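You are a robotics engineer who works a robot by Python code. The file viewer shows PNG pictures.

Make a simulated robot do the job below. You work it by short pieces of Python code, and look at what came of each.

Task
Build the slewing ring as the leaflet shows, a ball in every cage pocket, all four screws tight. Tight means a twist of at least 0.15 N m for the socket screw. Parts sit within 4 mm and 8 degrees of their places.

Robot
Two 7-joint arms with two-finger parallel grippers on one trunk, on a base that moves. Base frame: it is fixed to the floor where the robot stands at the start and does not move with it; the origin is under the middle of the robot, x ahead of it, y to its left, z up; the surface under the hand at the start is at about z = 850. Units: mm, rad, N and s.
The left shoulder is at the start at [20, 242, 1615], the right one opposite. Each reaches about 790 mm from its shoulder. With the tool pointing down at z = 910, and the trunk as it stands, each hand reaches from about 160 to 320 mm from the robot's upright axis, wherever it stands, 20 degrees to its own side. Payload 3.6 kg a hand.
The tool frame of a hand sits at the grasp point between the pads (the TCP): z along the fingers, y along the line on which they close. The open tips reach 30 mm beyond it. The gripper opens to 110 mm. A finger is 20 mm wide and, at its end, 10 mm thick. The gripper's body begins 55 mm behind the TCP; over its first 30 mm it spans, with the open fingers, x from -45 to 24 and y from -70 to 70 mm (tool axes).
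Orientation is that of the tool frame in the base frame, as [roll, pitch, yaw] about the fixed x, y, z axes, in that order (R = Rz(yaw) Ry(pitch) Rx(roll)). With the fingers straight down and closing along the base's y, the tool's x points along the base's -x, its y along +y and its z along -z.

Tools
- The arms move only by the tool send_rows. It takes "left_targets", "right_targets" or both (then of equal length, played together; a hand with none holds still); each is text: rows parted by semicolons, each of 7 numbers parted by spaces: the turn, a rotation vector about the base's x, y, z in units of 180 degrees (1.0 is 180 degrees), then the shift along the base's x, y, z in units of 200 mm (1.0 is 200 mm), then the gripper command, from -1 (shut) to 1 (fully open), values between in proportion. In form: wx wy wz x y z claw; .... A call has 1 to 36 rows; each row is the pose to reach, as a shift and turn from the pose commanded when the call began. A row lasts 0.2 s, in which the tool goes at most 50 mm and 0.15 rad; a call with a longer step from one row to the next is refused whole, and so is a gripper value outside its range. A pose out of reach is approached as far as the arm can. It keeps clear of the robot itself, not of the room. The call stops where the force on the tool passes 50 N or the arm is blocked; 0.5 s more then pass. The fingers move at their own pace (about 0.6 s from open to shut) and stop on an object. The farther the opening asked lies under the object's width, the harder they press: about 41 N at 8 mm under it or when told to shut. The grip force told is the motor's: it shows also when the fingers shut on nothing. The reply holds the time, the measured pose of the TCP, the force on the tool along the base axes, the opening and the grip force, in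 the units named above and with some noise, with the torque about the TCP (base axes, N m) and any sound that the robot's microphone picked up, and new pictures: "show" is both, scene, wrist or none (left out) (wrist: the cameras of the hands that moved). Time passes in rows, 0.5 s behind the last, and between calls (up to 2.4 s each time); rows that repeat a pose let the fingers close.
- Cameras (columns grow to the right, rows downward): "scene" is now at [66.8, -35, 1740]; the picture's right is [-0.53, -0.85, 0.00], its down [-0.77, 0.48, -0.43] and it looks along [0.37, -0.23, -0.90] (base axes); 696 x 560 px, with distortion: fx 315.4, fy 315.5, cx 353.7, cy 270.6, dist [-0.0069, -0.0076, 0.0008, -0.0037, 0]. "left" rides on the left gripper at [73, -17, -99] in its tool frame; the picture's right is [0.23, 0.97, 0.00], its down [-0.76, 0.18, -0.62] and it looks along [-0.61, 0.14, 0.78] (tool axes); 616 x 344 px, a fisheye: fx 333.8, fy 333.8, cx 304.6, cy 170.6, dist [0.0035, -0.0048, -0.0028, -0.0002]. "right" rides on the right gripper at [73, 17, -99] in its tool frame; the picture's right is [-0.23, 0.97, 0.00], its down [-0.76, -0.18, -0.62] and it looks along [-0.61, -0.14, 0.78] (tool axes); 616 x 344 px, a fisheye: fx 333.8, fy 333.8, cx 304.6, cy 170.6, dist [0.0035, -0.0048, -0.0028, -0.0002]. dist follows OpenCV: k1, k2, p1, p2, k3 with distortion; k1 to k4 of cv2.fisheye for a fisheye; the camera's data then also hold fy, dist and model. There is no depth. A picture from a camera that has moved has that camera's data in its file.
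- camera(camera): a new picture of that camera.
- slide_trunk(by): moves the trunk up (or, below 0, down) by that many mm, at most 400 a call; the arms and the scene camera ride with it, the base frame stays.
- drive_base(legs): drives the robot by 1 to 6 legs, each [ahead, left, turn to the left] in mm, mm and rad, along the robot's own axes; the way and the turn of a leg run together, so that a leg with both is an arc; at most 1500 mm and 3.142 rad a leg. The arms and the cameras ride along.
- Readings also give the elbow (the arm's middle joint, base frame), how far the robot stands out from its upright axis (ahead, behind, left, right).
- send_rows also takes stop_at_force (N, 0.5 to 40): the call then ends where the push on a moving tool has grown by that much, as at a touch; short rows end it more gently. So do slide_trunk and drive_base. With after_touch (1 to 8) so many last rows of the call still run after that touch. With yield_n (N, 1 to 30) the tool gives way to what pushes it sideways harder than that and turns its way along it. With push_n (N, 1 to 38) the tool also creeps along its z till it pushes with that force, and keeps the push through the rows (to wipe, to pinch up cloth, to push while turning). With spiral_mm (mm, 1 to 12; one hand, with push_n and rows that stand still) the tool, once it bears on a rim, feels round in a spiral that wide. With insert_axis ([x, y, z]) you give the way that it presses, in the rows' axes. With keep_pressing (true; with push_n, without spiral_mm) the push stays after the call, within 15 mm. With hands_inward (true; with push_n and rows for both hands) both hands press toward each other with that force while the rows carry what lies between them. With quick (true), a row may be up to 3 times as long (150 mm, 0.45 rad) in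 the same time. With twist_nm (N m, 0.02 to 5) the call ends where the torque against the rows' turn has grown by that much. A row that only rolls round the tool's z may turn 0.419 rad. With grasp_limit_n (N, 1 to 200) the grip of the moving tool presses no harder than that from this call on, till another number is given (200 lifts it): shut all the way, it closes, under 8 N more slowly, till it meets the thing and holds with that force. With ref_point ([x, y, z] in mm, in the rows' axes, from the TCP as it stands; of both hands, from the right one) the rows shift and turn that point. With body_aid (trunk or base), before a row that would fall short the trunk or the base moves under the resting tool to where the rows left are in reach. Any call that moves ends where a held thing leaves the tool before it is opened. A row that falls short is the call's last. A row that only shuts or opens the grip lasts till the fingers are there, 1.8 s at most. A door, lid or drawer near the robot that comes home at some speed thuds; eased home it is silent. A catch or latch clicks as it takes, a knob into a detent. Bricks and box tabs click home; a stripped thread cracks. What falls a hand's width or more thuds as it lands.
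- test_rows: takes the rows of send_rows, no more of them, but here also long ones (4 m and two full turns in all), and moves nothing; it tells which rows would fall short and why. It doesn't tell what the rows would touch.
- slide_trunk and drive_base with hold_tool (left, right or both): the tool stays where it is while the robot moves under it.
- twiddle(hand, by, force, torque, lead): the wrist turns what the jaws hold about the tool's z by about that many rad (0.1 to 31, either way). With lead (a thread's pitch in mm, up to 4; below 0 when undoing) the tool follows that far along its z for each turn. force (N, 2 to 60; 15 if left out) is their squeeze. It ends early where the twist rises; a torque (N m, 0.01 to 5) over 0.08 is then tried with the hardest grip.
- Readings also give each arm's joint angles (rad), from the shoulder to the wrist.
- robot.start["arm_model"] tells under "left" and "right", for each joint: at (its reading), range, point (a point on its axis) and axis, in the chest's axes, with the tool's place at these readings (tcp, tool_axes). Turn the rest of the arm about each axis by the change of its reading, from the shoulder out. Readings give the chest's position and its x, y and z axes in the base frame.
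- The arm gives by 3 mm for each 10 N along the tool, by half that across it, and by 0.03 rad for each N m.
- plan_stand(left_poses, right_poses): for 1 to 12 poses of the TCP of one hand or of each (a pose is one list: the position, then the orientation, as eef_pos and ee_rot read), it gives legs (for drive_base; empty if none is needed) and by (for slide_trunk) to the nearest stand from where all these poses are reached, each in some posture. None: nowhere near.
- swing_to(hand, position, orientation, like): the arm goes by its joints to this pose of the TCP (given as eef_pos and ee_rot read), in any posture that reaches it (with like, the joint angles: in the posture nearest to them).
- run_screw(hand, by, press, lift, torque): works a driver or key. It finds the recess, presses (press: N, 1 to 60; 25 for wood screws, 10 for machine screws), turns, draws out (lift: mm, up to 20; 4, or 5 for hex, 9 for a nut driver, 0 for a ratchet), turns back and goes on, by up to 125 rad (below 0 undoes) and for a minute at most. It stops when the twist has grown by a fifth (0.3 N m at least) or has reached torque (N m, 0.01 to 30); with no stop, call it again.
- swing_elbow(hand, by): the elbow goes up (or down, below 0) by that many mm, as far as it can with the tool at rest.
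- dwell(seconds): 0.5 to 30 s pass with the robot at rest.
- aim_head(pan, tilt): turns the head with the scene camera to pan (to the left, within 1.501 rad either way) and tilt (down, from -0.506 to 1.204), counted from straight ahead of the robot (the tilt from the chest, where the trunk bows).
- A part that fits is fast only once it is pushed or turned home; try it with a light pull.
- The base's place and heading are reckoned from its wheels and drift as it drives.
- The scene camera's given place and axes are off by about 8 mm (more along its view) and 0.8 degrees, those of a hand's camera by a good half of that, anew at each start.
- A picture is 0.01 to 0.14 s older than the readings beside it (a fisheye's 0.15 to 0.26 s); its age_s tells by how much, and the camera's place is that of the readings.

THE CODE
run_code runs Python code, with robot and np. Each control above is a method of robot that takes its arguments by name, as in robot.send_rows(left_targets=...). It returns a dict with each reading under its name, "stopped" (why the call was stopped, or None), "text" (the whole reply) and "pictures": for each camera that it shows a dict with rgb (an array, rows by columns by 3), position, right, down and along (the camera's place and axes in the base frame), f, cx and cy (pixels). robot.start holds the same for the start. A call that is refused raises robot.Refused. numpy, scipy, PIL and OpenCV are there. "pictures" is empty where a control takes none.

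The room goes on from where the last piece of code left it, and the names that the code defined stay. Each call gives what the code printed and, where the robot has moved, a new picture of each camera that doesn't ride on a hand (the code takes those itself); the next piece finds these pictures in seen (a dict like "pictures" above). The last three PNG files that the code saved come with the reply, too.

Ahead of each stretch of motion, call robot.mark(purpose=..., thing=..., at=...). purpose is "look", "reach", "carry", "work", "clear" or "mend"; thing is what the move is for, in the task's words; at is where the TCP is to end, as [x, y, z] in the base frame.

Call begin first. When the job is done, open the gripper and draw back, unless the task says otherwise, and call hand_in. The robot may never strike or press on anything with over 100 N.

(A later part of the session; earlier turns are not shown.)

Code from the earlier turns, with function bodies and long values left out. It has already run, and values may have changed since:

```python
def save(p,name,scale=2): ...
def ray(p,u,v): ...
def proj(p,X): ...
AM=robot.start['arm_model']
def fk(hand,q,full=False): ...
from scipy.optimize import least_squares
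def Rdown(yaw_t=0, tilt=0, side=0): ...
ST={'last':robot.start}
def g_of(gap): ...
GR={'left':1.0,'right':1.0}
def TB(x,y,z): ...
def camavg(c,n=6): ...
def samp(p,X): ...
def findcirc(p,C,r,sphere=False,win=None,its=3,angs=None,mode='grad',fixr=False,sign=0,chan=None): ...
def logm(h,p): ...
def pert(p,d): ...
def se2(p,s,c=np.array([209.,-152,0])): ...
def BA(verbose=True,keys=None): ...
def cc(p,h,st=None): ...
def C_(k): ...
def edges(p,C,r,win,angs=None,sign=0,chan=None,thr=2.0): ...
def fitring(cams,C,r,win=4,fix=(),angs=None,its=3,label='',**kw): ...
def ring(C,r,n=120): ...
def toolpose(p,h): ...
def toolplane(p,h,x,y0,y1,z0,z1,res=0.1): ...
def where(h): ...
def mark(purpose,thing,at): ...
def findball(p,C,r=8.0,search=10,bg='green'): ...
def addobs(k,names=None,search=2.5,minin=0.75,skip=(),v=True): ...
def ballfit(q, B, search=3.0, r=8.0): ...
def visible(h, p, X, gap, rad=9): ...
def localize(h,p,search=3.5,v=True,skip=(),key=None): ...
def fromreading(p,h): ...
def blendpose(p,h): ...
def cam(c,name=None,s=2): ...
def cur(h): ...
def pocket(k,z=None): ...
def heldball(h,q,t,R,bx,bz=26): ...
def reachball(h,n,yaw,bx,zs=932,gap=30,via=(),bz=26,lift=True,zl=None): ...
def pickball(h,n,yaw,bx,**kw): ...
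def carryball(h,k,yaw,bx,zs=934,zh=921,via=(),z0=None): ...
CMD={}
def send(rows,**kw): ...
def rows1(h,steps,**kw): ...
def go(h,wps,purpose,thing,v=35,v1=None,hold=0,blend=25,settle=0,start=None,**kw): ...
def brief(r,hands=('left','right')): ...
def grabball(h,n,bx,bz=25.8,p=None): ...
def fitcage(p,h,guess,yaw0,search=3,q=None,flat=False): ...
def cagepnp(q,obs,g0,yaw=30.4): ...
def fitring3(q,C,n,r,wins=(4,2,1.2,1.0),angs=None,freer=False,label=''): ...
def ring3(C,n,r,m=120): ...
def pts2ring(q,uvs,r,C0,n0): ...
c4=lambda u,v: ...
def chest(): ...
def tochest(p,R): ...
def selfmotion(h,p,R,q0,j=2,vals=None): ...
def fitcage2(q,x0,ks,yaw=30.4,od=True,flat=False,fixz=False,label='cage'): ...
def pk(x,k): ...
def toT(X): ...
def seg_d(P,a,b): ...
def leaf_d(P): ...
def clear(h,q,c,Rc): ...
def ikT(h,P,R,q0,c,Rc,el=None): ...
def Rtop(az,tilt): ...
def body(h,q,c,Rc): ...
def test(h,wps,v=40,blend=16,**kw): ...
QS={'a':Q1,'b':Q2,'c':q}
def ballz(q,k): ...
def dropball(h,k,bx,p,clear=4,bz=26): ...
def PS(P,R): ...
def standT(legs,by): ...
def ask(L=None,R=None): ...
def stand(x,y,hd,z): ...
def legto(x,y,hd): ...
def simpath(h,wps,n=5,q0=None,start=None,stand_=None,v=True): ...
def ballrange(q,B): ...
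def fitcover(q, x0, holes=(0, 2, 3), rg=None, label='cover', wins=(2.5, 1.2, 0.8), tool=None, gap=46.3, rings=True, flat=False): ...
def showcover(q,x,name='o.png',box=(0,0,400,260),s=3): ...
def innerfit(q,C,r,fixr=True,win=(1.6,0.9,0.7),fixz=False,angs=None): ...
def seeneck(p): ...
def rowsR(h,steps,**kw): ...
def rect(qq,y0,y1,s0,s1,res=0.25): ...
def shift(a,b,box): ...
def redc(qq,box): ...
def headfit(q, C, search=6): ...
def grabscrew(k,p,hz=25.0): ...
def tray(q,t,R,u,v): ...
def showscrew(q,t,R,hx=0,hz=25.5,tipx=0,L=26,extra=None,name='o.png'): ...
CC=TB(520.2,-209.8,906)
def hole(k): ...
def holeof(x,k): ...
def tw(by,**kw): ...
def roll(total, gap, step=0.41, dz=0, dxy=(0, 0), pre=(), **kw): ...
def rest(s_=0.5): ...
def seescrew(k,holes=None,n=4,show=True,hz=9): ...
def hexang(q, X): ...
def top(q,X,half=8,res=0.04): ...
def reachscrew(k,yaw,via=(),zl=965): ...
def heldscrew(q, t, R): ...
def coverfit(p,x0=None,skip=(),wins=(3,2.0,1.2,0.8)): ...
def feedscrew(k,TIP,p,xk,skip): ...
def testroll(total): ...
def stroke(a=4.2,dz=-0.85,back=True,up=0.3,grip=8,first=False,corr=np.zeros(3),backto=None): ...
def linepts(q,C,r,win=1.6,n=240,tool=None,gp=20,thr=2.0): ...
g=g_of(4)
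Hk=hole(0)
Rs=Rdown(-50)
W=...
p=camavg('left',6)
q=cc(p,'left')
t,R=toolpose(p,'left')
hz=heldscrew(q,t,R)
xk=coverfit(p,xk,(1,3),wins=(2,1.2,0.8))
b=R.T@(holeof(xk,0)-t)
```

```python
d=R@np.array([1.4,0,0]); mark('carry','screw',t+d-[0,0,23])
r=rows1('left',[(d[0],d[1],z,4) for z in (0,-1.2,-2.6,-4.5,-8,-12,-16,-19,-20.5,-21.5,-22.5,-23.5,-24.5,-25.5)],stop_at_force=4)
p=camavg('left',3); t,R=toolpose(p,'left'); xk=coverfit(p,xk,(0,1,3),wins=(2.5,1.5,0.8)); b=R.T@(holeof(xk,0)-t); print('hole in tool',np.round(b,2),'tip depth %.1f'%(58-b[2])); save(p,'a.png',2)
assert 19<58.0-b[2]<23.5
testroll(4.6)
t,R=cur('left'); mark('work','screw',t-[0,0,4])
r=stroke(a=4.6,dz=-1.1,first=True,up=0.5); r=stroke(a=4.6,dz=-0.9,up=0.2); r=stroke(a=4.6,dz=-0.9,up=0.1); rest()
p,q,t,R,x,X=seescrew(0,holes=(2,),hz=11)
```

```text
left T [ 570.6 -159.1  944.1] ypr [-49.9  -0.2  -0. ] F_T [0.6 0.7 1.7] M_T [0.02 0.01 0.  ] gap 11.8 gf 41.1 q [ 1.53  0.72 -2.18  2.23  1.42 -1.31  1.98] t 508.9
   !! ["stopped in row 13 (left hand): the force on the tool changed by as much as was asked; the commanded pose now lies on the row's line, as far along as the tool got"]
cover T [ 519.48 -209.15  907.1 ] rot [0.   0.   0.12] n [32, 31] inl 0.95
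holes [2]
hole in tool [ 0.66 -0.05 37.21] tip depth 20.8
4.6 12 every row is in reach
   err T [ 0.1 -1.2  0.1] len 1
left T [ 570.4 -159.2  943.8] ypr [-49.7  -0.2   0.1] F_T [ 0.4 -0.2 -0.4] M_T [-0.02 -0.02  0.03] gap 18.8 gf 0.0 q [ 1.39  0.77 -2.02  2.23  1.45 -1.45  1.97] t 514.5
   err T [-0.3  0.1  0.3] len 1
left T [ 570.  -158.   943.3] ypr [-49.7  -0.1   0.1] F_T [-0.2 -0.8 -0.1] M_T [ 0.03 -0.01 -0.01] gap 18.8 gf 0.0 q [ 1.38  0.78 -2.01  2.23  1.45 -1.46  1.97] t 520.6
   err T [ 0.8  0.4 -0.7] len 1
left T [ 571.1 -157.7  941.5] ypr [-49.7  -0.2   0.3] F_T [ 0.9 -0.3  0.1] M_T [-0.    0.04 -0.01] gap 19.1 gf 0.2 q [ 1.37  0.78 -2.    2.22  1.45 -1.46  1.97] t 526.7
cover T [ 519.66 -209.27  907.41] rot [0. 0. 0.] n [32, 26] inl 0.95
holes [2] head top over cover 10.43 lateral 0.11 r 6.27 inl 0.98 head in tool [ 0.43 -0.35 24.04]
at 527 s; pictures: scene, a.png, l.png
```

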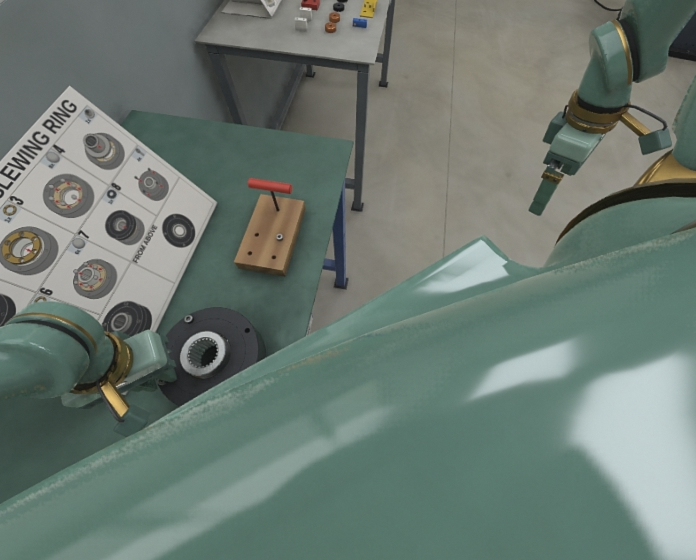

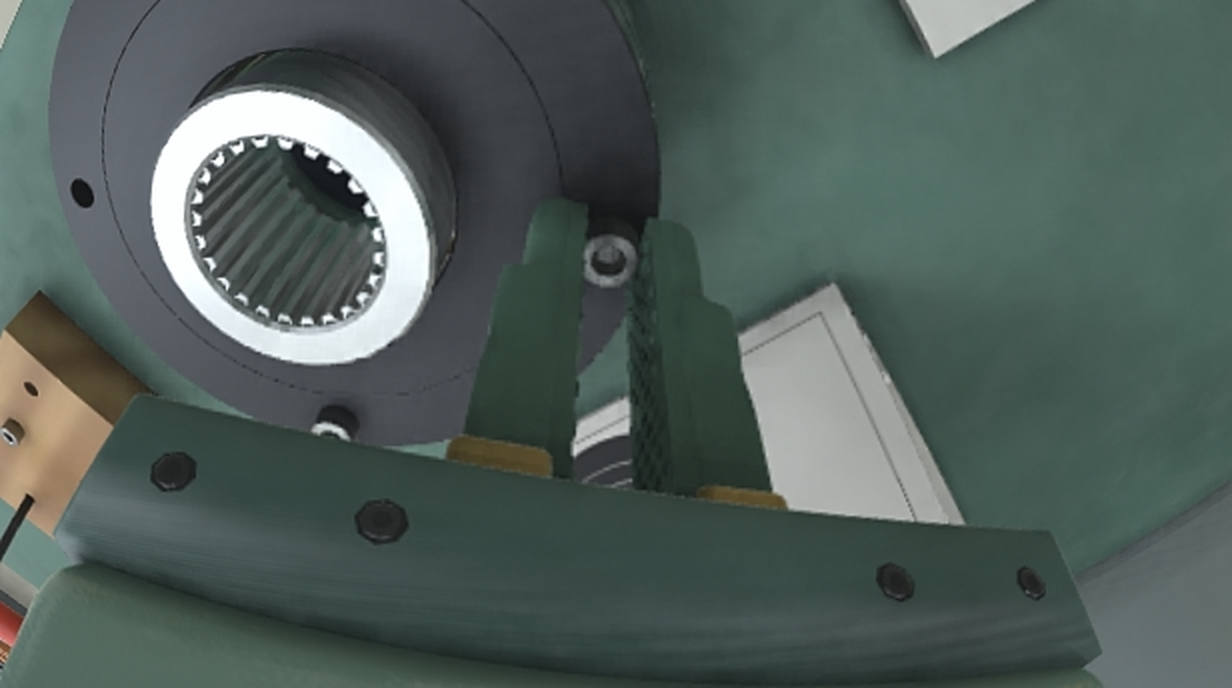

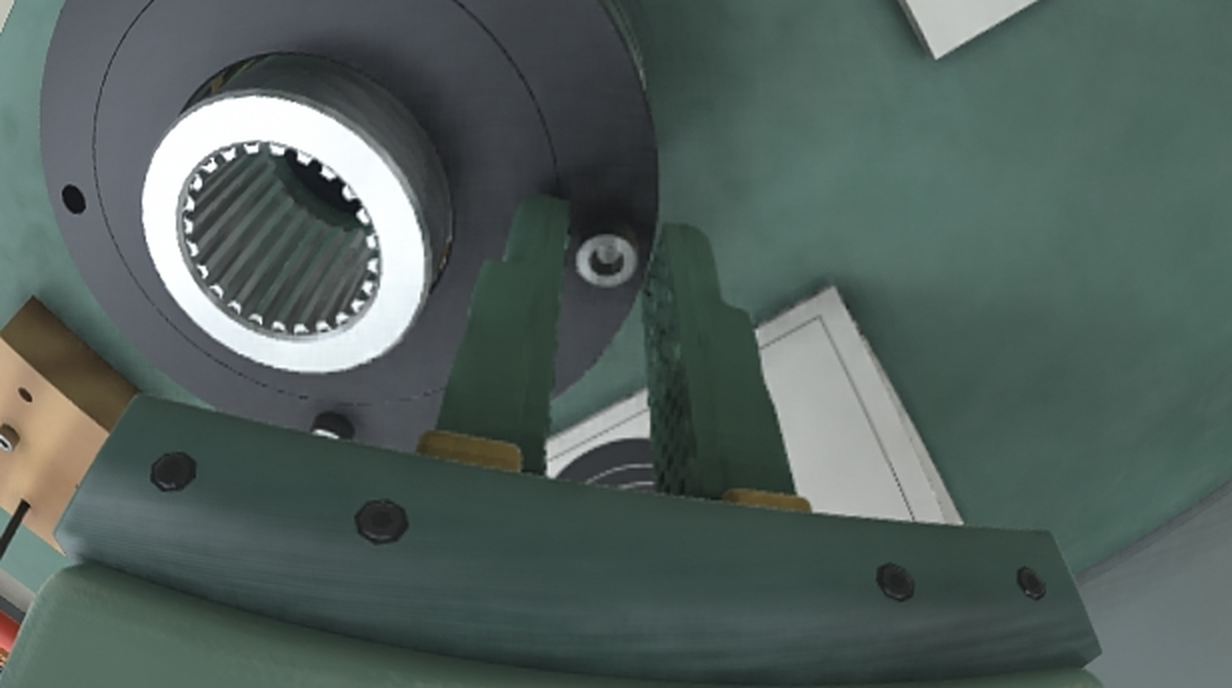

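```python
e=X-(t+R@[0,0,25.0]); e=e*(np.abs(e)>0.5)*0.7
r=stroke(a=4.6,dz=-0.9,corr=e,up=0.1); r=stroke(a=4.6,dz=-0.9,up=0.1); r=stroke(a=3.4,dz=-0.5,back=False); rest()
p,q,t,R,x,X=seescrew(0,holes=(2,),hz=8.5); save(p,'b.png',2)
assert X[2]-x[2]<9
p=reachscrew('D',-125,via=[(TB(545,-280,966),-200),(TB(500,-390,960),-155)],zl=964)
grabscrew('D',p)
t,R=cur('left'); g=g_of(4); Hk=hole(2); Rs=Rdown(-70)
W=[(t+[0,0,45],R,g),(TB(470,-370,984),Rdown(-100),g),(np.r_[Hk[:2],986],Rs,g),(np.r_[Hk[:2],979],Rs,g)]
r=go('left',W,'carry','screw',v=36,v1=4,blend=12,settle=0.5)
p=camavg('left',5); save(p,'l.png',2); q=cc(p,'left'); t,R=toolpose(p,'left')
hz=heldscrew(q,t,R); xk=coverfit(p,skip=(0,1,3)); showscrew(q,t,R,hz=hz,L=25.3,extra=ring(holeof(xk,2),4.5,20))
```

```text
err T [-0.4 -0.2  0.7] len 0
left T [ 569.9 -158.2  942.8] ypr [-49.9  -0.2   0.3] F_T [0.1 1.3 0.2] M_T [ 0.02 -0.02  0.  ] gap 19.4 gf 0.1 q [ 1.38  0.77 -2.01  2.22  1.44 -1.46  1.97] t 533.1
   err T [-0.5 -1.2  0.5] len 1
left T [ 569.7 -159.2  941.8] ypr [-49.7   0.1   0.2] F_T [-0.1  0.7  0.2] M_T [-0.01 -0.   -0.02] gap 18.9 gf 0.0 q [ 1.38  0.77 -2.    2.23  1.46 -1.46  1.97] t 539.1
   err T [-1.  -1.1  0.3] len 0
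left T [ 569.3 -159.2  941.1] ypr [ 1.15e+02 -2.00e-01  1.00e-01] F_T [-0.  -0.2 -0.5] M_T [0.02 0.02 0.  ] gap 19.4 gf 0.2 q [ 1.52  0.71 -2.18  2.22  1.42 -1.3  -1.43] t 541.9
cover T [ 519.31 -209.23  907.13] rot [ 0.   -0.   -0.22] n [32, 41] inl 0.96
holes [2] head top over cover 8.64 lateral 0.20 r 6.45 inl 0.77 head in tool [-1.45 -1.19 24.55]
   err T [ 0.6 -1.  -1.9] len 319
   settled err T [ 0.7 -1.  -1.9]
left T [ 478.1 -463.7  924.6] ypr [-124.8    0.2   -0. ] F_T [-0.   0.9 -0.5] M_T [-0.01  0.02  0.02] gap 25.3 gf 0.1 q [ 1.39 -0.28 -2.01  0.84  2.03 -1.36  0.19] t 547.3
shift [ -0.5  -2.1 -14.8]
   err T [ 1.1 -0.7 -0.2] len 15
left T [ 478.1 -465.6  911.5] ypr [-124.8    0.4   -0.2] F_T [-0.2 -1.2  0.1] M_T [0.02 0.03 0.  ] gap 22.2 gf 0.1 q [ 1.34 -0.31 -2.01  0.76  2.01 -1.35  0.15] t 548.5
head in tool [-0.67  0.12 26.07] r 6.25
   err T [ 0.5 -0.1  0.1] len 1
left T [ 477.1 -465.5  910.7] ypr [-124.8    0.4   -0.2] F_T [-0.3 -0.  -0.1] M_T [-0.02 -0.02  0.  ] gap 11.7 gf 13.7 q [ 1.34 -0.31 -2.01  0.75  2.01 -1.35  0.14] t 549.1
   err T [-0.5  0.5  0.1] len 215
   settled err T [-0.3  0.3  0.3]
left T [ 469.1 -261.4  979. ] ypr [-69.8   0.2   0.2] F_T [-0.3 -0.   0. ] M_T [-0.01 -0.01  0.01] gap 11.3 gf 40.8 q [ 1.85  0.06 -2.3   2.04  1.7  -0.98  1.82] t 552.3
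held head z 25.8 score 82
cover T [ 519.13 -209.07  907.87] rot [ 0.   -0.   -0.42] n [30, 12] inl 0.77
holes [2]
at 552 s; pictures: scene, b.png, l.png, o.png
```

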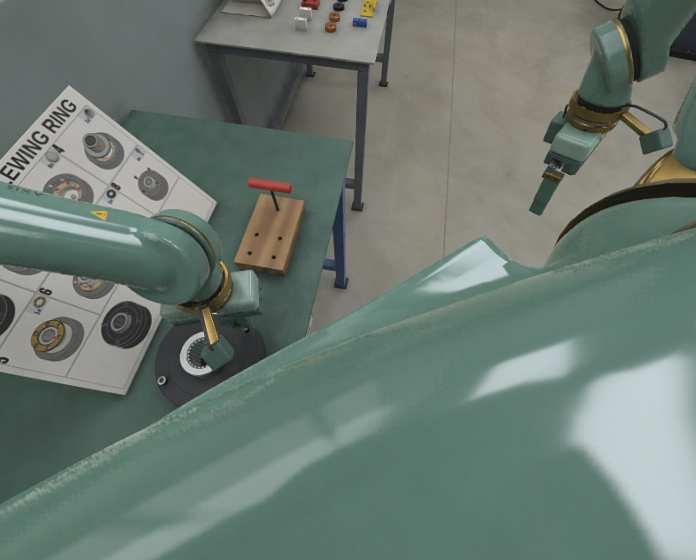

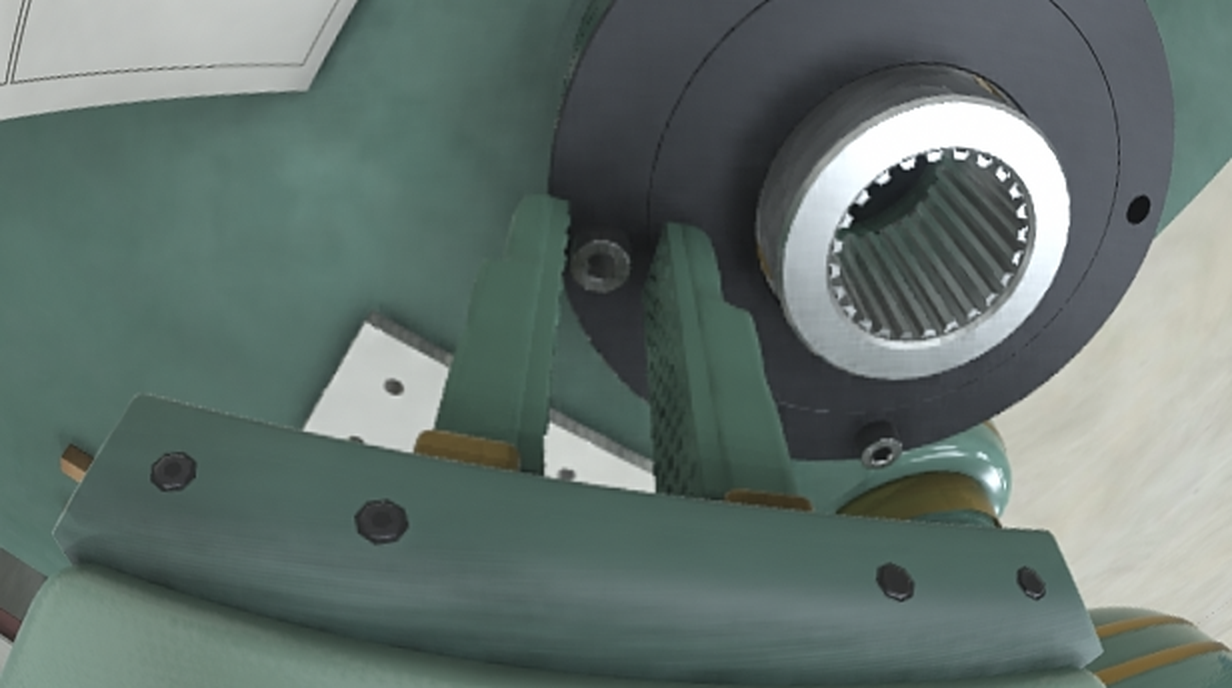

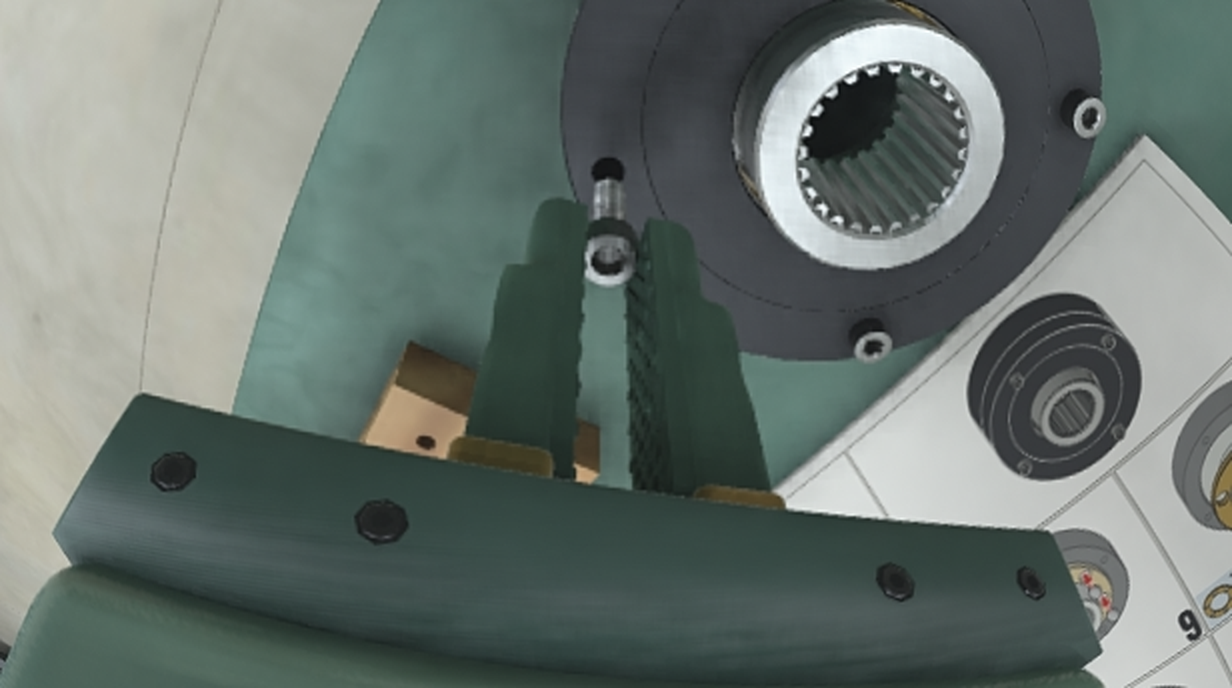

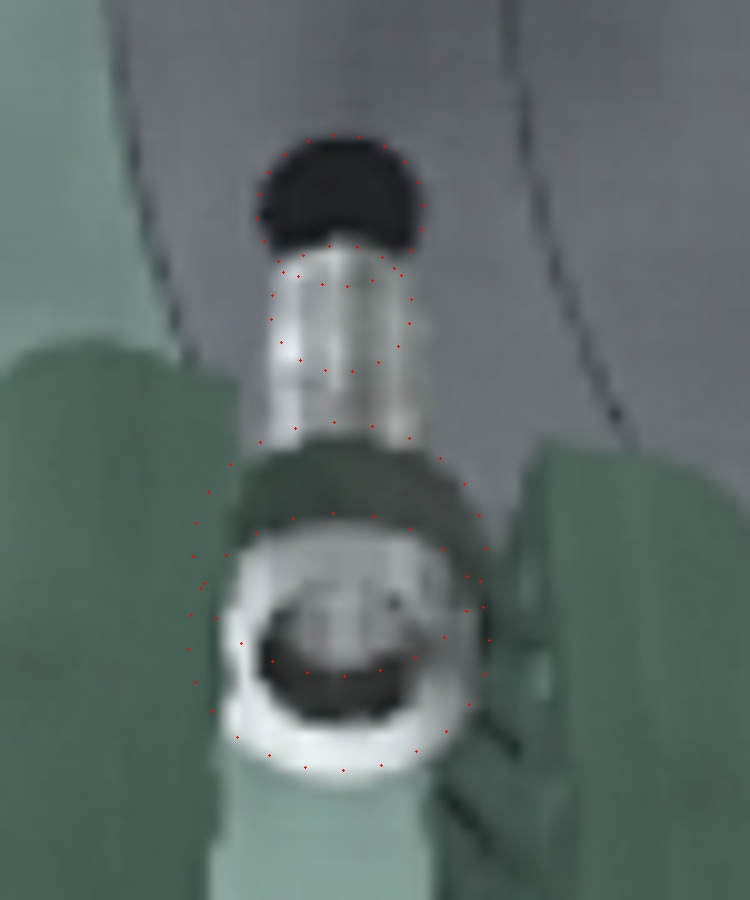

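```python
def locassy(p,heads=(0,1,2,3),holes=(),x0=None,hh=8.0,block=None):
    q=cc(p,'left'); gp=ST['last']['left_finger_gap']; x=np.r_[CC+[0,0,0.7],0,0,0] if x0 is None else np.array(x0); obs=[]
    for j in list(heads)+list(holes):
        Hh=holeof(x,j)+([0,0,hh] if j in heads else 0); uv=proj(q,Hh)[0]
        if not(14<uv[1]<330 and 14<uv[0]<602) or (block and block(Hh)) or (j in heads and not visible('left',p,Hh,gp,4)): continue
        o=headfit(q,Hh,4) if j in heads else findcirc(q,Hh,4.5,win=2.0,sign=1,angs=np.degrees(np.arctan2(*toolpose(p,'left')[1][1::-1,0]))+np.arange(-100,101,5))
        if o and (j in holes or (o['inl']>0.7 and abs(o['r']-6.25)<0.4)): obs.append((j,hh if j in heads else 0,o['uv']))
    Pg=linepts(q,x[:3],61.3,win=2.2,tool=p,gp=gp); Pg=Pg[[not block(P_) for P_ in Pg]] if block and len(Pg) else Pg; dg=Pg-q['position']
    def f(y):
        xx=np.r_[y[:3],0,0,y[3]]; e=[(proj(q,holeof(xx,j)+[0,0,h_])[0]-uv)/0.4 for j,h_,uv in obs]
        Xg=q['position']+dg*((y[2]-q['position'][2])/dg[:,2])[:,None]; eg=(np.linalg.norm(Xg[:,:2]-y[:2],axis=1)-61.27)/0.45
        return np.r_[np.ravel(e),eg,(y[:3]-x[:3])/3,y[3]/0.006]
    s_=least_squares(f,np.r_[x[:3],0],loss='cauchy',f_scale=1.0,x_scale=[1,1,1,.01]); y=s_.x; x=np.r_[y[:3],0,0,y[3]]
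    print('assy T',np.round(toT(y[:3]),2),'yaw %.2f'%np.degrees(y[3]),'marks',{j:np.round(proj(q,holeof(x,j)+[0,0,h_])[0]-uv,1).tolist() for j,h_,uv in obs},'groove',len(Pg))
    assert np.linalg.norm(y[:3]-CC)<6
    return x
TIP=np.array([0.3,0.1,58.8]); xk=locassy(p,(0,1,3),(2,)); d=holeof(xk,2)-(t+R@TIP); print(np.round(toT(d),2)); assert np.linalg.norm(d[:2])<5
d[2]+=3.0; mark('carry','screw',t+d-[0,0,24])
rows1('left',[(*(d*[0.8,0.8,0.5]),4),(*d,4)],stop_at_force=4); rest()
p=camavg('left',4); q=cc(p,'left'); t,R=toolpose(p,'left'); xk=locassy(p,(0,1,3),(2,)); d=holeof(xk,2)-(t+R@TIP); print(np.round(toT(d),2)); assert np.linalg.norm(d[:2])<3.5
r=rows1('left',[(d[0],d[1],min(d[2]+z,0),4) for z in (1.8,0.3,-1,-2.5,-4.5,-7,-11,-15,-18,-19.5,-20.5,-21.5,-22.5,-23.5,-24.5)],stop_at_force=4)
p=camavg('left',3); t,R=toolpose(p,'left'); xk=locassy(p,(0,1,3)); b=R.T@(holeof(xk,2)-t); print('hole in tool',np.round(b,2),'tip depth %.1f'%(58.8-b[2])); save(p,'a.png',2)
testroll(4.4)
```

```text
assy T [ 518.75 -209.02  907.59] yaw 0.05 marks {0: [0.4, 0.2], 3: [-0.0, 0.9], 2: [-0.3, 0.4]} groove 130
[ -0.19  -0.38 -12.25]
   err T [-0.1 -1.1 -0.4] len 9
left T [ 469.  -263.3  969.1] ypr [-69.8   0.2   0.3] F_T [-1.1  0.6  0.5] M_T [ 0.01  0.01 -0.01] gap 11.3 gf 41.0 q [ 1.82  0.05 -2.31  2.02  1.68 -0.97  1.82] t 553.1
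assy T [ 519.47 -209.02  908.24] yaw 0.03 marks {0: [0.4, 0.2], 3: [-0.0, 0.9], 2: [-0.4, 0.3]} groove 127
[-0.18  1.33 -2.63]
left T [ 468.9 -261.3  944.1] ypr [-69.8   0.2   0.3] F_T [-1.1  1.4  1.6] M_T [ 0.03 -0.02  0.06] gap 11.3 gf 40.9 q [ 1.73  0.07 -2.3   1.98  1.62 -1.02  1.84] t 556.8
   !! ["stopped in row 13 (left hand): the force on the tool changed by as much as was asked; the commanded pose now lies on the row's line, as far along as the tool got"]
assy T [ 518.6  -208.7   907.75] yaw 0.16 marks {0: [0.5, 0.2], 3: [0.1, 1.0]} groove 125
hole in tool [ 0.12 -0.39 36.81] tip depth 22.0
4.4 11 every row is in reach
at 557 s; pictures: scene, a.png
```

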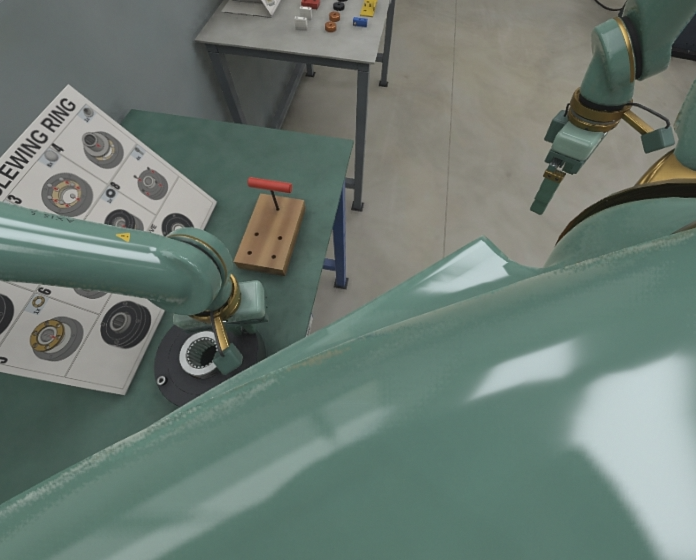

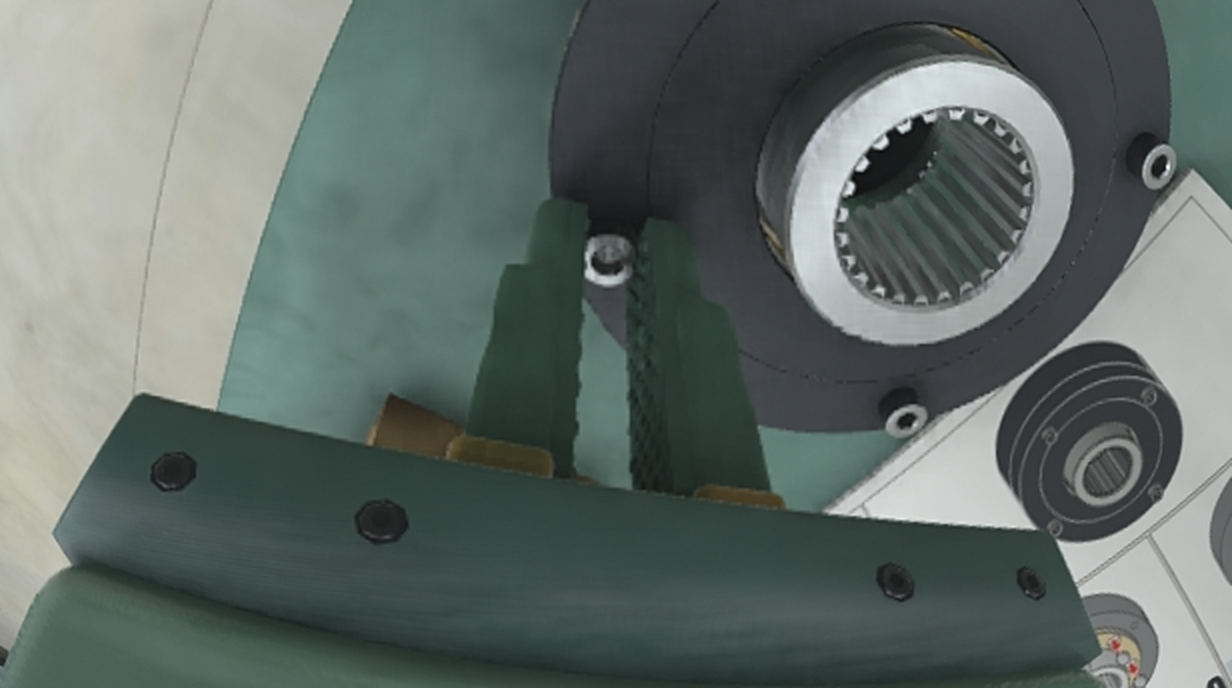

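```python
def seehead(k,hz=9,show='l.png'):
    p=camavg('left',4); q=cc(p,'left'); t,R=toolpose(p,'left'); x=locassy(p,[j for j in range(4) if j!=k]); Hh=holeof(x,k)
    o=headfit(q,Hh+[0,0,hz],4); assert o and o['inl']>0.55 and abs(o['r']-6.25)<0.45,o
    d=ray(q,*o['uv']); s_=((Hh-q['position'])[:2]@d[:2])/(d[:2]@d[:2]); X=q['position']+s_*d
    print('head top over cover %.2f'%(X[2]-Hh[2]),'lateral %.2f'%np.linalg.norm((X-Hh)[:2]),'r %.2f inl %.2f'%(o['r'],o['inl']),'head in tool',np.round(R.T@(X-t),2))
    if show: save(p,show,2)
    return p,q,t,R,x,X
t,R=cur('left'); mark('work','screw',t-[0,0,4])
r=stroke(a=4.4,dz=-1.1,first=True,up=0.3)
for i in range(3): r=stroke(a=4.4,dz=-0.87,up=0.1)
rest(); p,q,t,R,x,X=seehead(2,10)
```

```text
err T [-1.1 -1.3  2.5] len 1
left T [ 467.5 -261.6  946.3] ypr [-69.6   0.    0.3] F_T [-0.8 -0.7 -0.4] M_T [-0.02 -0.03  0.02] gap 18.8 gf 0.0 q [ 1.72  0.07 -2.3   1.98  1.61 -1.03  1.85] t 562.0
   err T [ 0.6 -0.4  0.4] len 1
left T [ 469.2 -260.8  943.4] ypr [-69.5  -0.2   0. ] F_T [-1.4 -0.8  0.5] M_T [ 0.03 -0.05 -0.03] gap 18.8 gf 0.0 q [ 1.72  0.08 -2.3   1.98  1.6  -1.03  1.85] t 567.7
   err T [ 0.1 -0.4  1.3] len 1
left T [ 468.6 -260.7  943.5] ypr [-69.8  -0.2   0.1] F_T [0.8 0.4 0.4] M_T [ 0.01 -0.03 -0.02] gap 18.8 gf 0.0 q [ 1.71  0.09 -2.28  1.98  1.61 -1.05  1.84] t 573.2
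   err T [-0.4 -1.4  1. ] len 1
left T [ 468.1 -261.7  942.4] ypr [-69.8  -0.2   0.1] F_T [-0.2  0.2 -0.2] M_T [0.01 0.01 0.  ] gap 18.9 gf 0.0 q [ 1.73  0.08 -2.3   1.99  1.61 -1.02  1.85] t 579.0
assy T [ 518.42 -209.3   907.66] yaw 0.01 marks {0: [0.6, 0.2], 3: [0.2, 1.1]} groove 116
head top over cover 8.90 lateral 0.26 r 6.25 inl 0.98 head in tool [ 0.35  0.11 25.27]
at 579 s; pictures: scene, l.png
```

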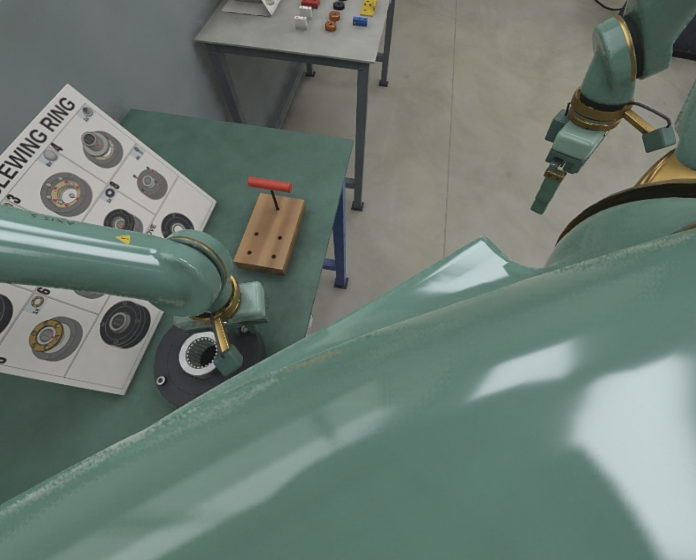

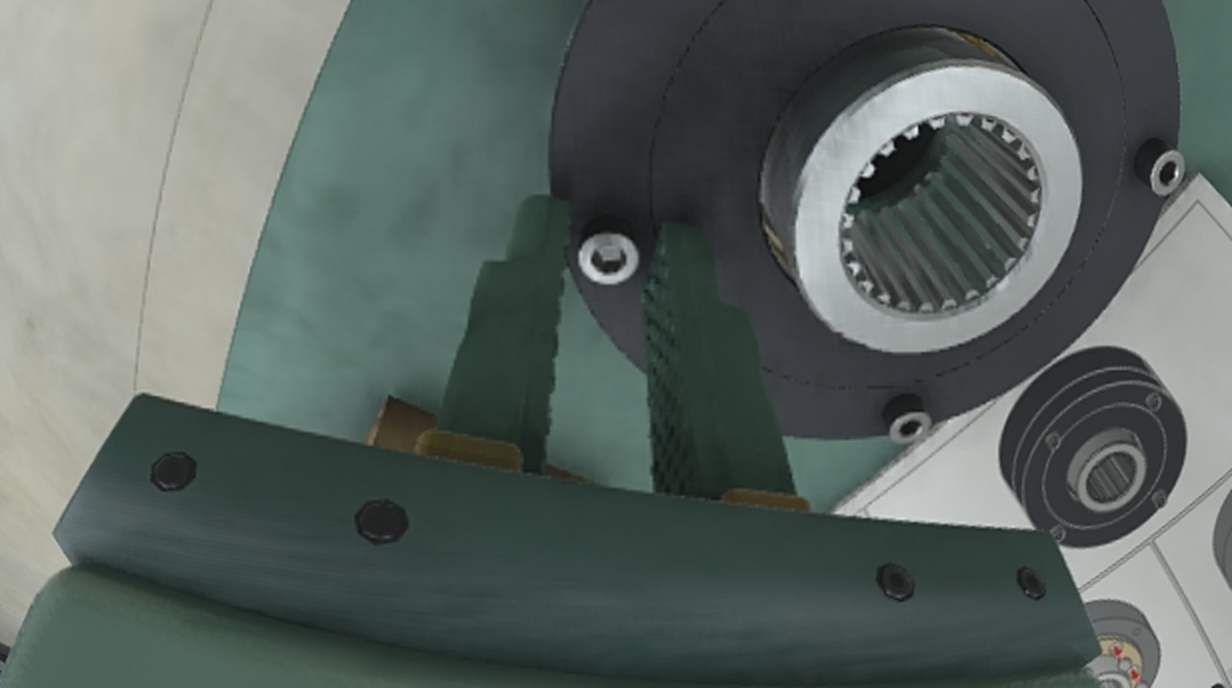

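```python
r=stroke(a=4.4,dz=-0.7,up=0.1); r=stroke(a=2.0,dz=-0.3,back=False); rest(); p,q,t,R,x,X=seehead(2,8.5)
KB=TB(502.8,-535,952)
print(np.round(AM['right']['range'],2))
for st_ in [(185,-150,-10,1350),(185,-150,-10,1320),(170,-140,-15,1320)]:
    c,Rc=stand(*st_); print(st_,np.round(toT(c+Rc@[20,-242,0])))
    for nm,P_ in [('key',KB+[0,0,15]),('keyup',KB+[0,0,85])]+[('h%d'%j,hole(j)+[0,0,128]) for j in range(4)]:
        qq,e=ikT('right',P_,Rdown(0),np.array([0.8,0.5,-1.4,1.9,1.4,-1.9,1.0]),c,Rc); print('  ',nm,np.round(qq,2),'%.3f'%e,np.round(toT(c+Rc@fk('right',qq,True)[2][3])),np.round(Rc.T@(P_-c)))
```

```text
err T [0.9 1.  1.1] len 1
left T [ 469.5 -259.3  941.9] ypr [-69.8   0.    0.2] F_T [-0.6 -0.3 -0.2] M_T [-0.01 -0.03  0.  ] gap 18.8 gf 0.1 q [ 1.7   0.08 -2.29  1.98  1.6  -1.05  1.84] t 585.3
   err T [0.5 1.2 0.9] len 0
left T [ 469.1 -259.1  941.4] ypr [ 1.752e+02 -1.000e-01  1.000e-01] F_T [0.5 0.4 0.2] M_T [ 0.01  0.   -0.02] gap 18.8 gf 0.0 q [ 1.68  0.1  -2.27  1.98  1.6  -1.07 -0.16] t 587.3
assy T [ 519.45 -209.28  906.97] yaw -0.47 marks {1: [-0.0, 0.2]} groove 85
head top over cover 7.25 lateral 0.03 r 6.20 inl 1.00 head in tool [-0.93  0.32 28.04]
[[-1.15  2.97]
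 [-0.4   2.57]
 [-2.57  2.57]
 [ 0.03  2.51]
 [-2.86  2.86]
 [-2.86  2.86]
 [-3.    3.  ]]
(185, -150, -10, 1350) [ 180. -395. 1349.]
   key [ 0.79  1.07 -1.18  1.88  1.59 -1.63  1.09] 0.000 [ 259. -673. 1230.] [ 378. -324. -367.]
   keyup [ 0.94  1.14 -1.17  2.    1.79 -1.79  1.2 ] 0.000 [ 258. -685. 1262.] [ 375. -324. -297.]
   h0 [ 1.15  0.04 -1.44  1.53  1.78 -2.03  1.95] 0.000 [ 460. -426. 1214.] [ 377.   59. -300.]
   h1 [ 1.18  0.11 -1.61  1.92  1.8  -2.01  2.29] 0.000 [ 458. -449. 1217.] [ 277.   40. -305.]
   h2 [ 1.15  0.44 -1.55  2.13  1.78 -2.    2.15] 0.000 [ 420. -546. 1218.] [ 295.  -60. -304.]
   h3 [ 1.15  0.34 -1.42  1.74  1.8  -2.    1.84] 0.000 [ 437. -516. 1218.] [ 395.  -41. -300.]
(185, -150, -10, 1320) [ 184. -396. 1319.]
   key [ 0.85  1.11 -1.17  1.96  1.67 -1.69  1.15] 0.000 [ 259. -681. 1214.] [ 377. -324. -332.]
   keyup [ 1.02  1.18 -1.16  2.06  1.89 -1.86  1.25] 0.000 [ 259. -690. 1246.] [ 373. -324. -263.]
   h0 [ 1.27  0.05 -1.48  1.58  1.89 -2.02  2.01] 0.000 [ 476. -432. 1212.] [ 375.   59. -266.]
   h1 [ 1.32  0.1  -1.63  1.97  1.9  -1.97  2.34] 0.000 [ 477. -449. 1222.] [ 275.   40. -271.]
   h2 [ 1.29  0.44 -1.58  2.18  1.88 -1.98  2.21] 0.000 [ 438. -549. 1220.] [ 293.  -60. -270.]
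   h3 [ 1.27  0.35 -1.45  1.79  1.9  -2.    1.9 ] 0.000 [ 450. -523. 1215.] [ 393.  -41. -264.]
(170, -140, -15, 1320) [ 148. -385. 1319.]
   key [ 0.91  0.95 -1.15  1.8   1.7  -1.79  1.08] 0.000 [ 242. -656. 1194.] [ 421. -295. -330.]
   keyup [ 1.08  1.   -1.18  1.9   1.91 -1.94  1.2 ] 0.000 [ 246. -668. 1230.] [ 417. -295. -260.]
   h0 [ 1.25 -0.05 -1.44  1.45  1.86 -2.05  1.88] 0.000 [ 439. -416. 1208.] [ 385.   86. -265.]
   h1 [ 1.3   0.05 -1.6   1.87  1.9  -1.99  2.21] 0.000 [ 437. -447. 1218.] [ 287.   59. -270.]
   h2 [ 1.28  0.38 -1.56  2.07  1.89 -1.99  2.07] 0.000 [ 399. -542. 1218.] [ 314.  -39. -269.]
   h3 [ 1.26  0.24 -1.42  1.64  1.89 -2.02  1.77] 0.000 [ 416. -504. 1211.] [ 412.  -12. -263.]
at 588 s; pictures: scene, l.png
```

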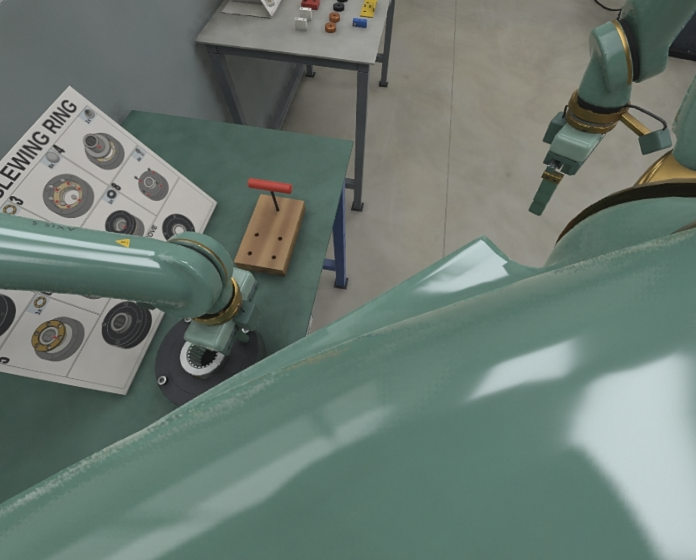

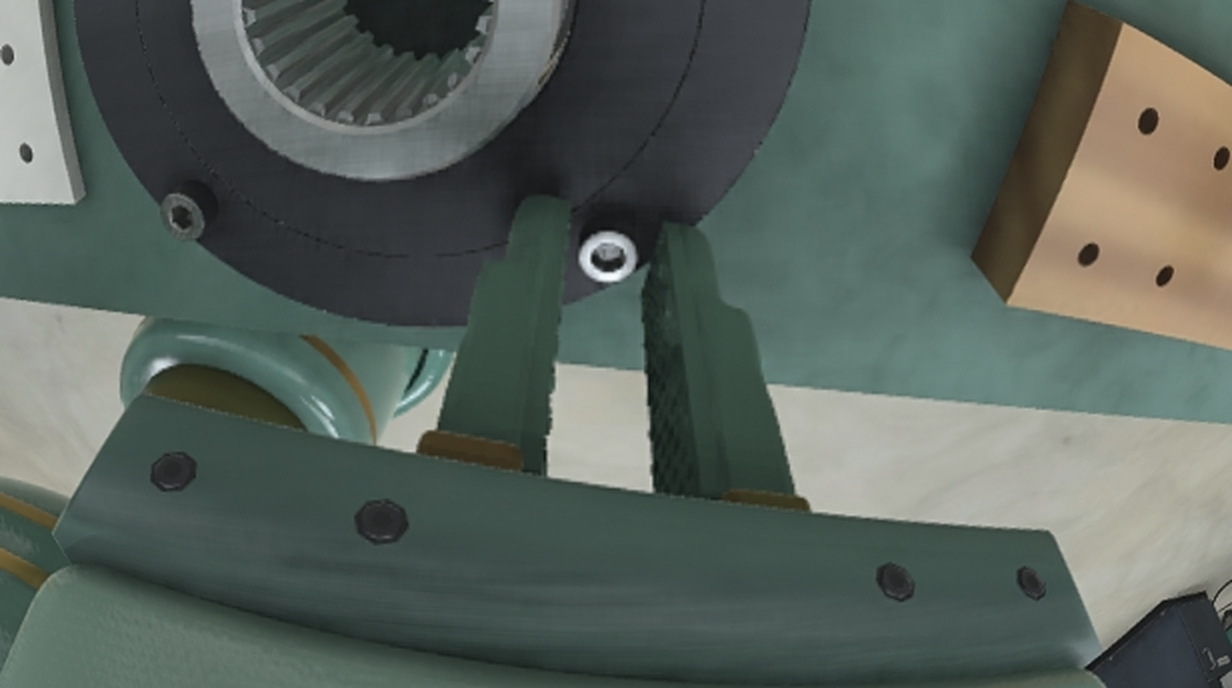

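```python
t,R=cur('left')
W=[(np.r_[t[:2],975],R,g_of(24)),(TB(530,-225,1000),Rdown(-160,12),g_of(70)),(TB(610,-171,1000),Rdown(-132.7,35),1.0)]
simpath('left',W,n=3)
r=go('left',W,'clear','screw',v=40,v1=12,blend=18)
leg=legto(180,-150,-5); print(leg,standT([leg],0))
mark('reach','hex key',KB+[0,0,15])
r=robot.drive_base(legs=[leg]); ST['last']=r; CMD.clear(); brief(r); print(standT([],0),r['stopped'],r['chest position'])
p=camavg('left',5); save(p,'l.png',2); pr=camavg('right',3); save(pr,'a.png',2)
```

```text
[ 470. -260.  975.] [ 1.76  0.13 -2.23  2.04  1.68 -1.09 -0.17] e 0.000 elbow [ 671. -147. 1340.]
[ 530. -225. 1000.] [ 1.81  0.53 -2.25  2.17  1.69 -0.93 -0.13] e 0.000 elbow [ 737.  -42. 1347.]
[ 610. -171. 1000.] [ 1.69  1.14 -2.26  2.19  1.78 -0.59 -0.52] e 0.000 elbow [ 751.  147. 1307.]
{'upper': [181, 185, 397], 'fore': [77, 199, 247], 'wrist': [65, 269, 186], 'hand': [59, 297, 158], 'cam': [64, 293, 167]}
   err T [-0.8 -1.2  1.8] len 176
left T [ 608.2 -172.6 1000.1] ypr [-1.323e+02 -3.520e+01 -1.000e-01] F_T [-0.6 -0.3 -0.5] M_T [ 0.02 -0.    0.  ] gap 107.7 gf 0.1 q [ 1.58  1.17 -2.12  2.19  1.74 -0.65 -0.47] t 590.4
[-20.9748503644341, -107.82635111783684, 0.7446676870014177] (array([ 180., -150.]), np.float64(-5.0), 1316)
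left T [ 520.4   15.4 1000.8] ypr [-89.9 -35.1  -0. ] F_T [-0.2  0.3 -0.1] M_T [0.02 0.02 0.  ] gap 107.7 gf 0.0 q [ 1.58  1.17 -2.12  2.19  1.74 -0.65 -0.47] t 592.7
right T [ 342.3 -690.1 1052.9] ypr [10.6 10.1 -0.4] F_T [ 0.1 -0.5  0.7] M_T [0.01 0.01 0.01] gap 109.9 gf 0.1 q [-0.52  2.57 -0.77  2.11 -0.44  0.36  2.2 ] t 592.7
(array([ 176., -151.]), np.float64(-5.1), 1318) None [132.7, -209.9, 1317.8]
at 593 s; pictures: scene, l.png, a.png
```

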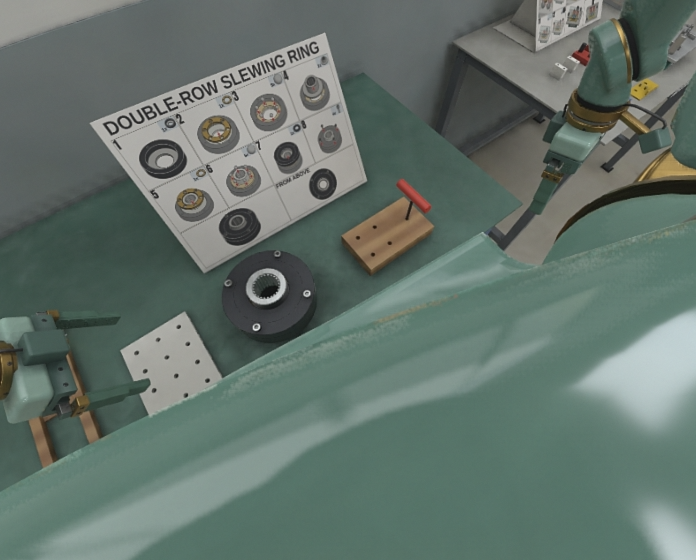

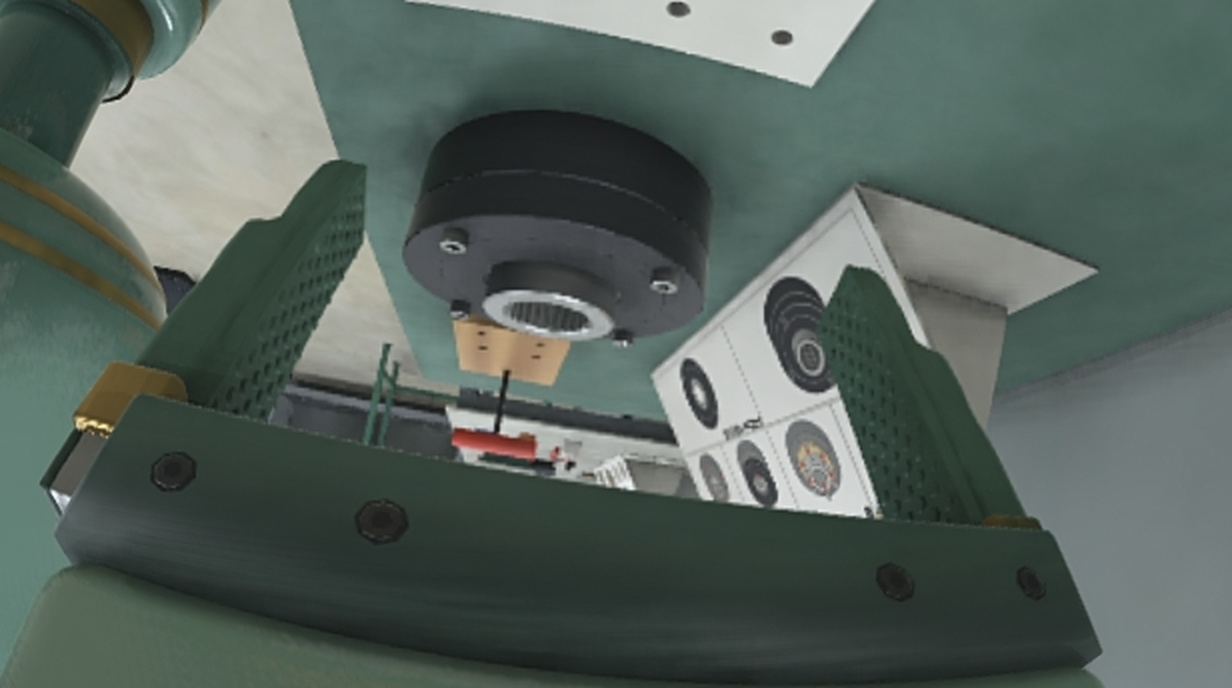

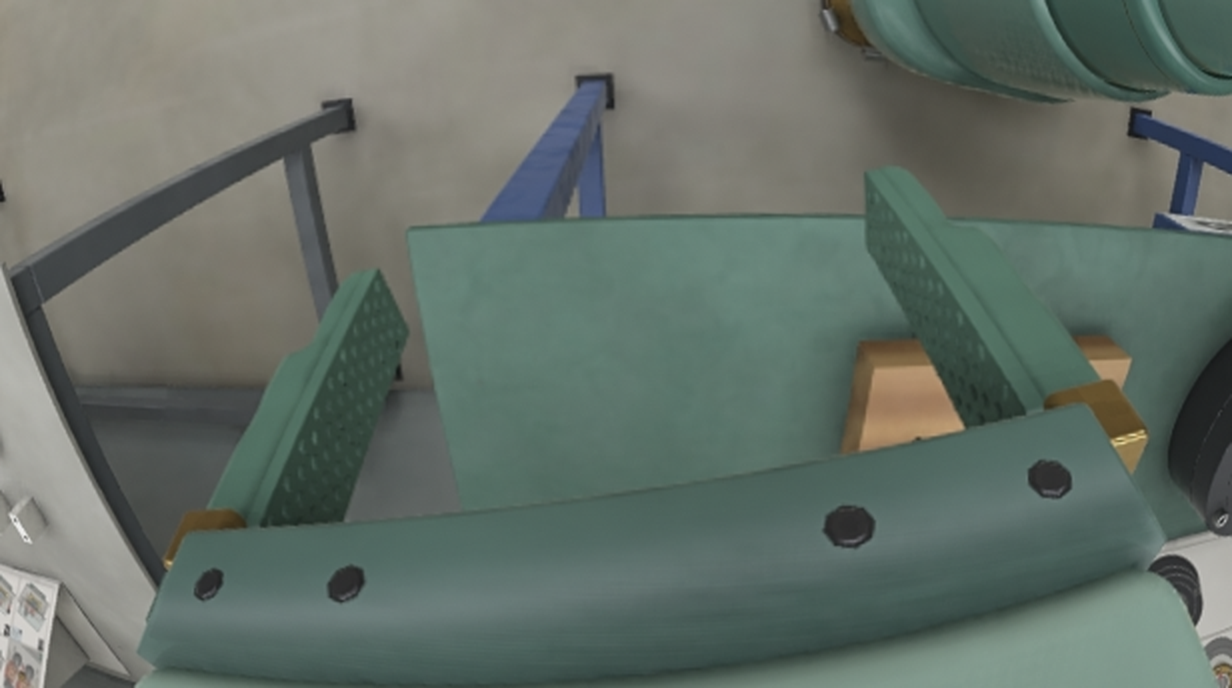

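```python
s=camavg('scene',10); QS['s7']=cc(s,'scene'); QS['w']=cc(p,'left')
c,Rc=chest(); q0=np.array(ST['last']['right_joint angles']); PH=KB+[0,0,85]
qg,e=ikT('right',PH,Rdown(0),np.array([0.85,1.1,-1.2,2.0,1.7,-1.7,1.15]),c,Rc); print(np.round(qg,2),e)
for u in np.linspace(0,1,9):
    qq=q0+(qg-q0)*u; pos,Rt,pts,_=fk('right',qq,True); print(np.round(toT(c+Rc@pos)),'z axis',np.round(toT(Rc@Rt[:,2]),2),'elbow',np.round(toT(c+Rc@pts[3])))
g=1.0; GR['right']=1.0
W=[(PH,Rdown(0),g),(KB+[0,0,15],Rdown(0),g),(PH,Rdown(0),g),(hole(3)+[0,0,130],Rdown(60),g),(hole(1)+[0,0,130],Rdown(60),g)]
simpath('right',W,n=4); print(test('right',W,v=45))
```

```text
[ 0.96  1.3  -1.13  2.1   1.88 -1.79  1.24] 9.256128499710597e-07
[ 340. -690. 1055.] z axis [-0.17 -0.04 -0.98] elbow [ 334. -593. 1515.]
[ 389. -706. 1053.] z axis [ 0.18 -0.07 -0.98] elbow [ 278. -627. 1510.]
[ 422. -730. 1056.] z axis [ 0.4  -0.19 -0.9 ] elbow [ 229. -655. 1488.]
[ 438. -746. 1052.] z axis [ 0.47 -0.31 -0.83] elbow [ 192. -677. 1452.]
[ 446. -744. 1037.] z axis [ 0.43 -0.38 -0.82] elbow [ 172. -693. 1407.]
[ 456. -716. 1017.] z axis [ 0.33 -0.36 -0.87] elbow [ 170. -704. 1359.]
[ 471. -665. 1005.] z axis [ 0.22 -0.25 -0.94] elbow [ 187. -707. 1315.]
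[ 488. -600. 1011.] z axis [ 0.11 -0.11 -0.99] elbow [ 219. -705. 1280.]
[ 503. -535. 1037.] z axis [ 0. -0. -1.] elbow [ 263. -695. 1260.]
[ 503. -535. 1037.] [-0.7   2.52 -0.1   2.02 -0.72  0.48  2.95] e 0.168 elbow [ 372. -595. 1480.]
[ 503. -535.  967.] [-0.95  2.52 -0.05  1.93 -0.63  0.29  2.95] e 0.176 elbow [ 408. -597. 1426.]
[ 503. -535. 1037.] [-0.7   2.52 -0.1   2.02 -0.72  0.48  2.95] e 0.168 elbow [ 372. -595. 1480.]
[ 572. -260. 1036.] [-1.1   2.52  0.77  2.07 -1.51  0.6   2.95] e 0.427 elbow [ 431. -581. 1404.]
[ 469. -159. 1036.] [-1.1   2.52  0.77  2.29 -1.28  0.36  2.95] e 0.751 elbow [ 431. -581. 1404.]
{'upper': [406, 514, 407], 'fore': [205, 389, 258], 'wrist': [181, 383, 198], 'hand': [152, 389, 161], 'cam': [244, 464, 204]}
(21, 'right hand would fall short: row 4, 5, 6, 7, 8, 9, 10, 11, 12, 13, 14, 15, 16, 17, 18, 19, 20, 21 (row 4: joint 2, 7 at its end (1 is at the shoulder); short by 12.0 mm and 0.017 rad; another posture of the arm reaches the last po')
at 593 s; pictures: scene
```

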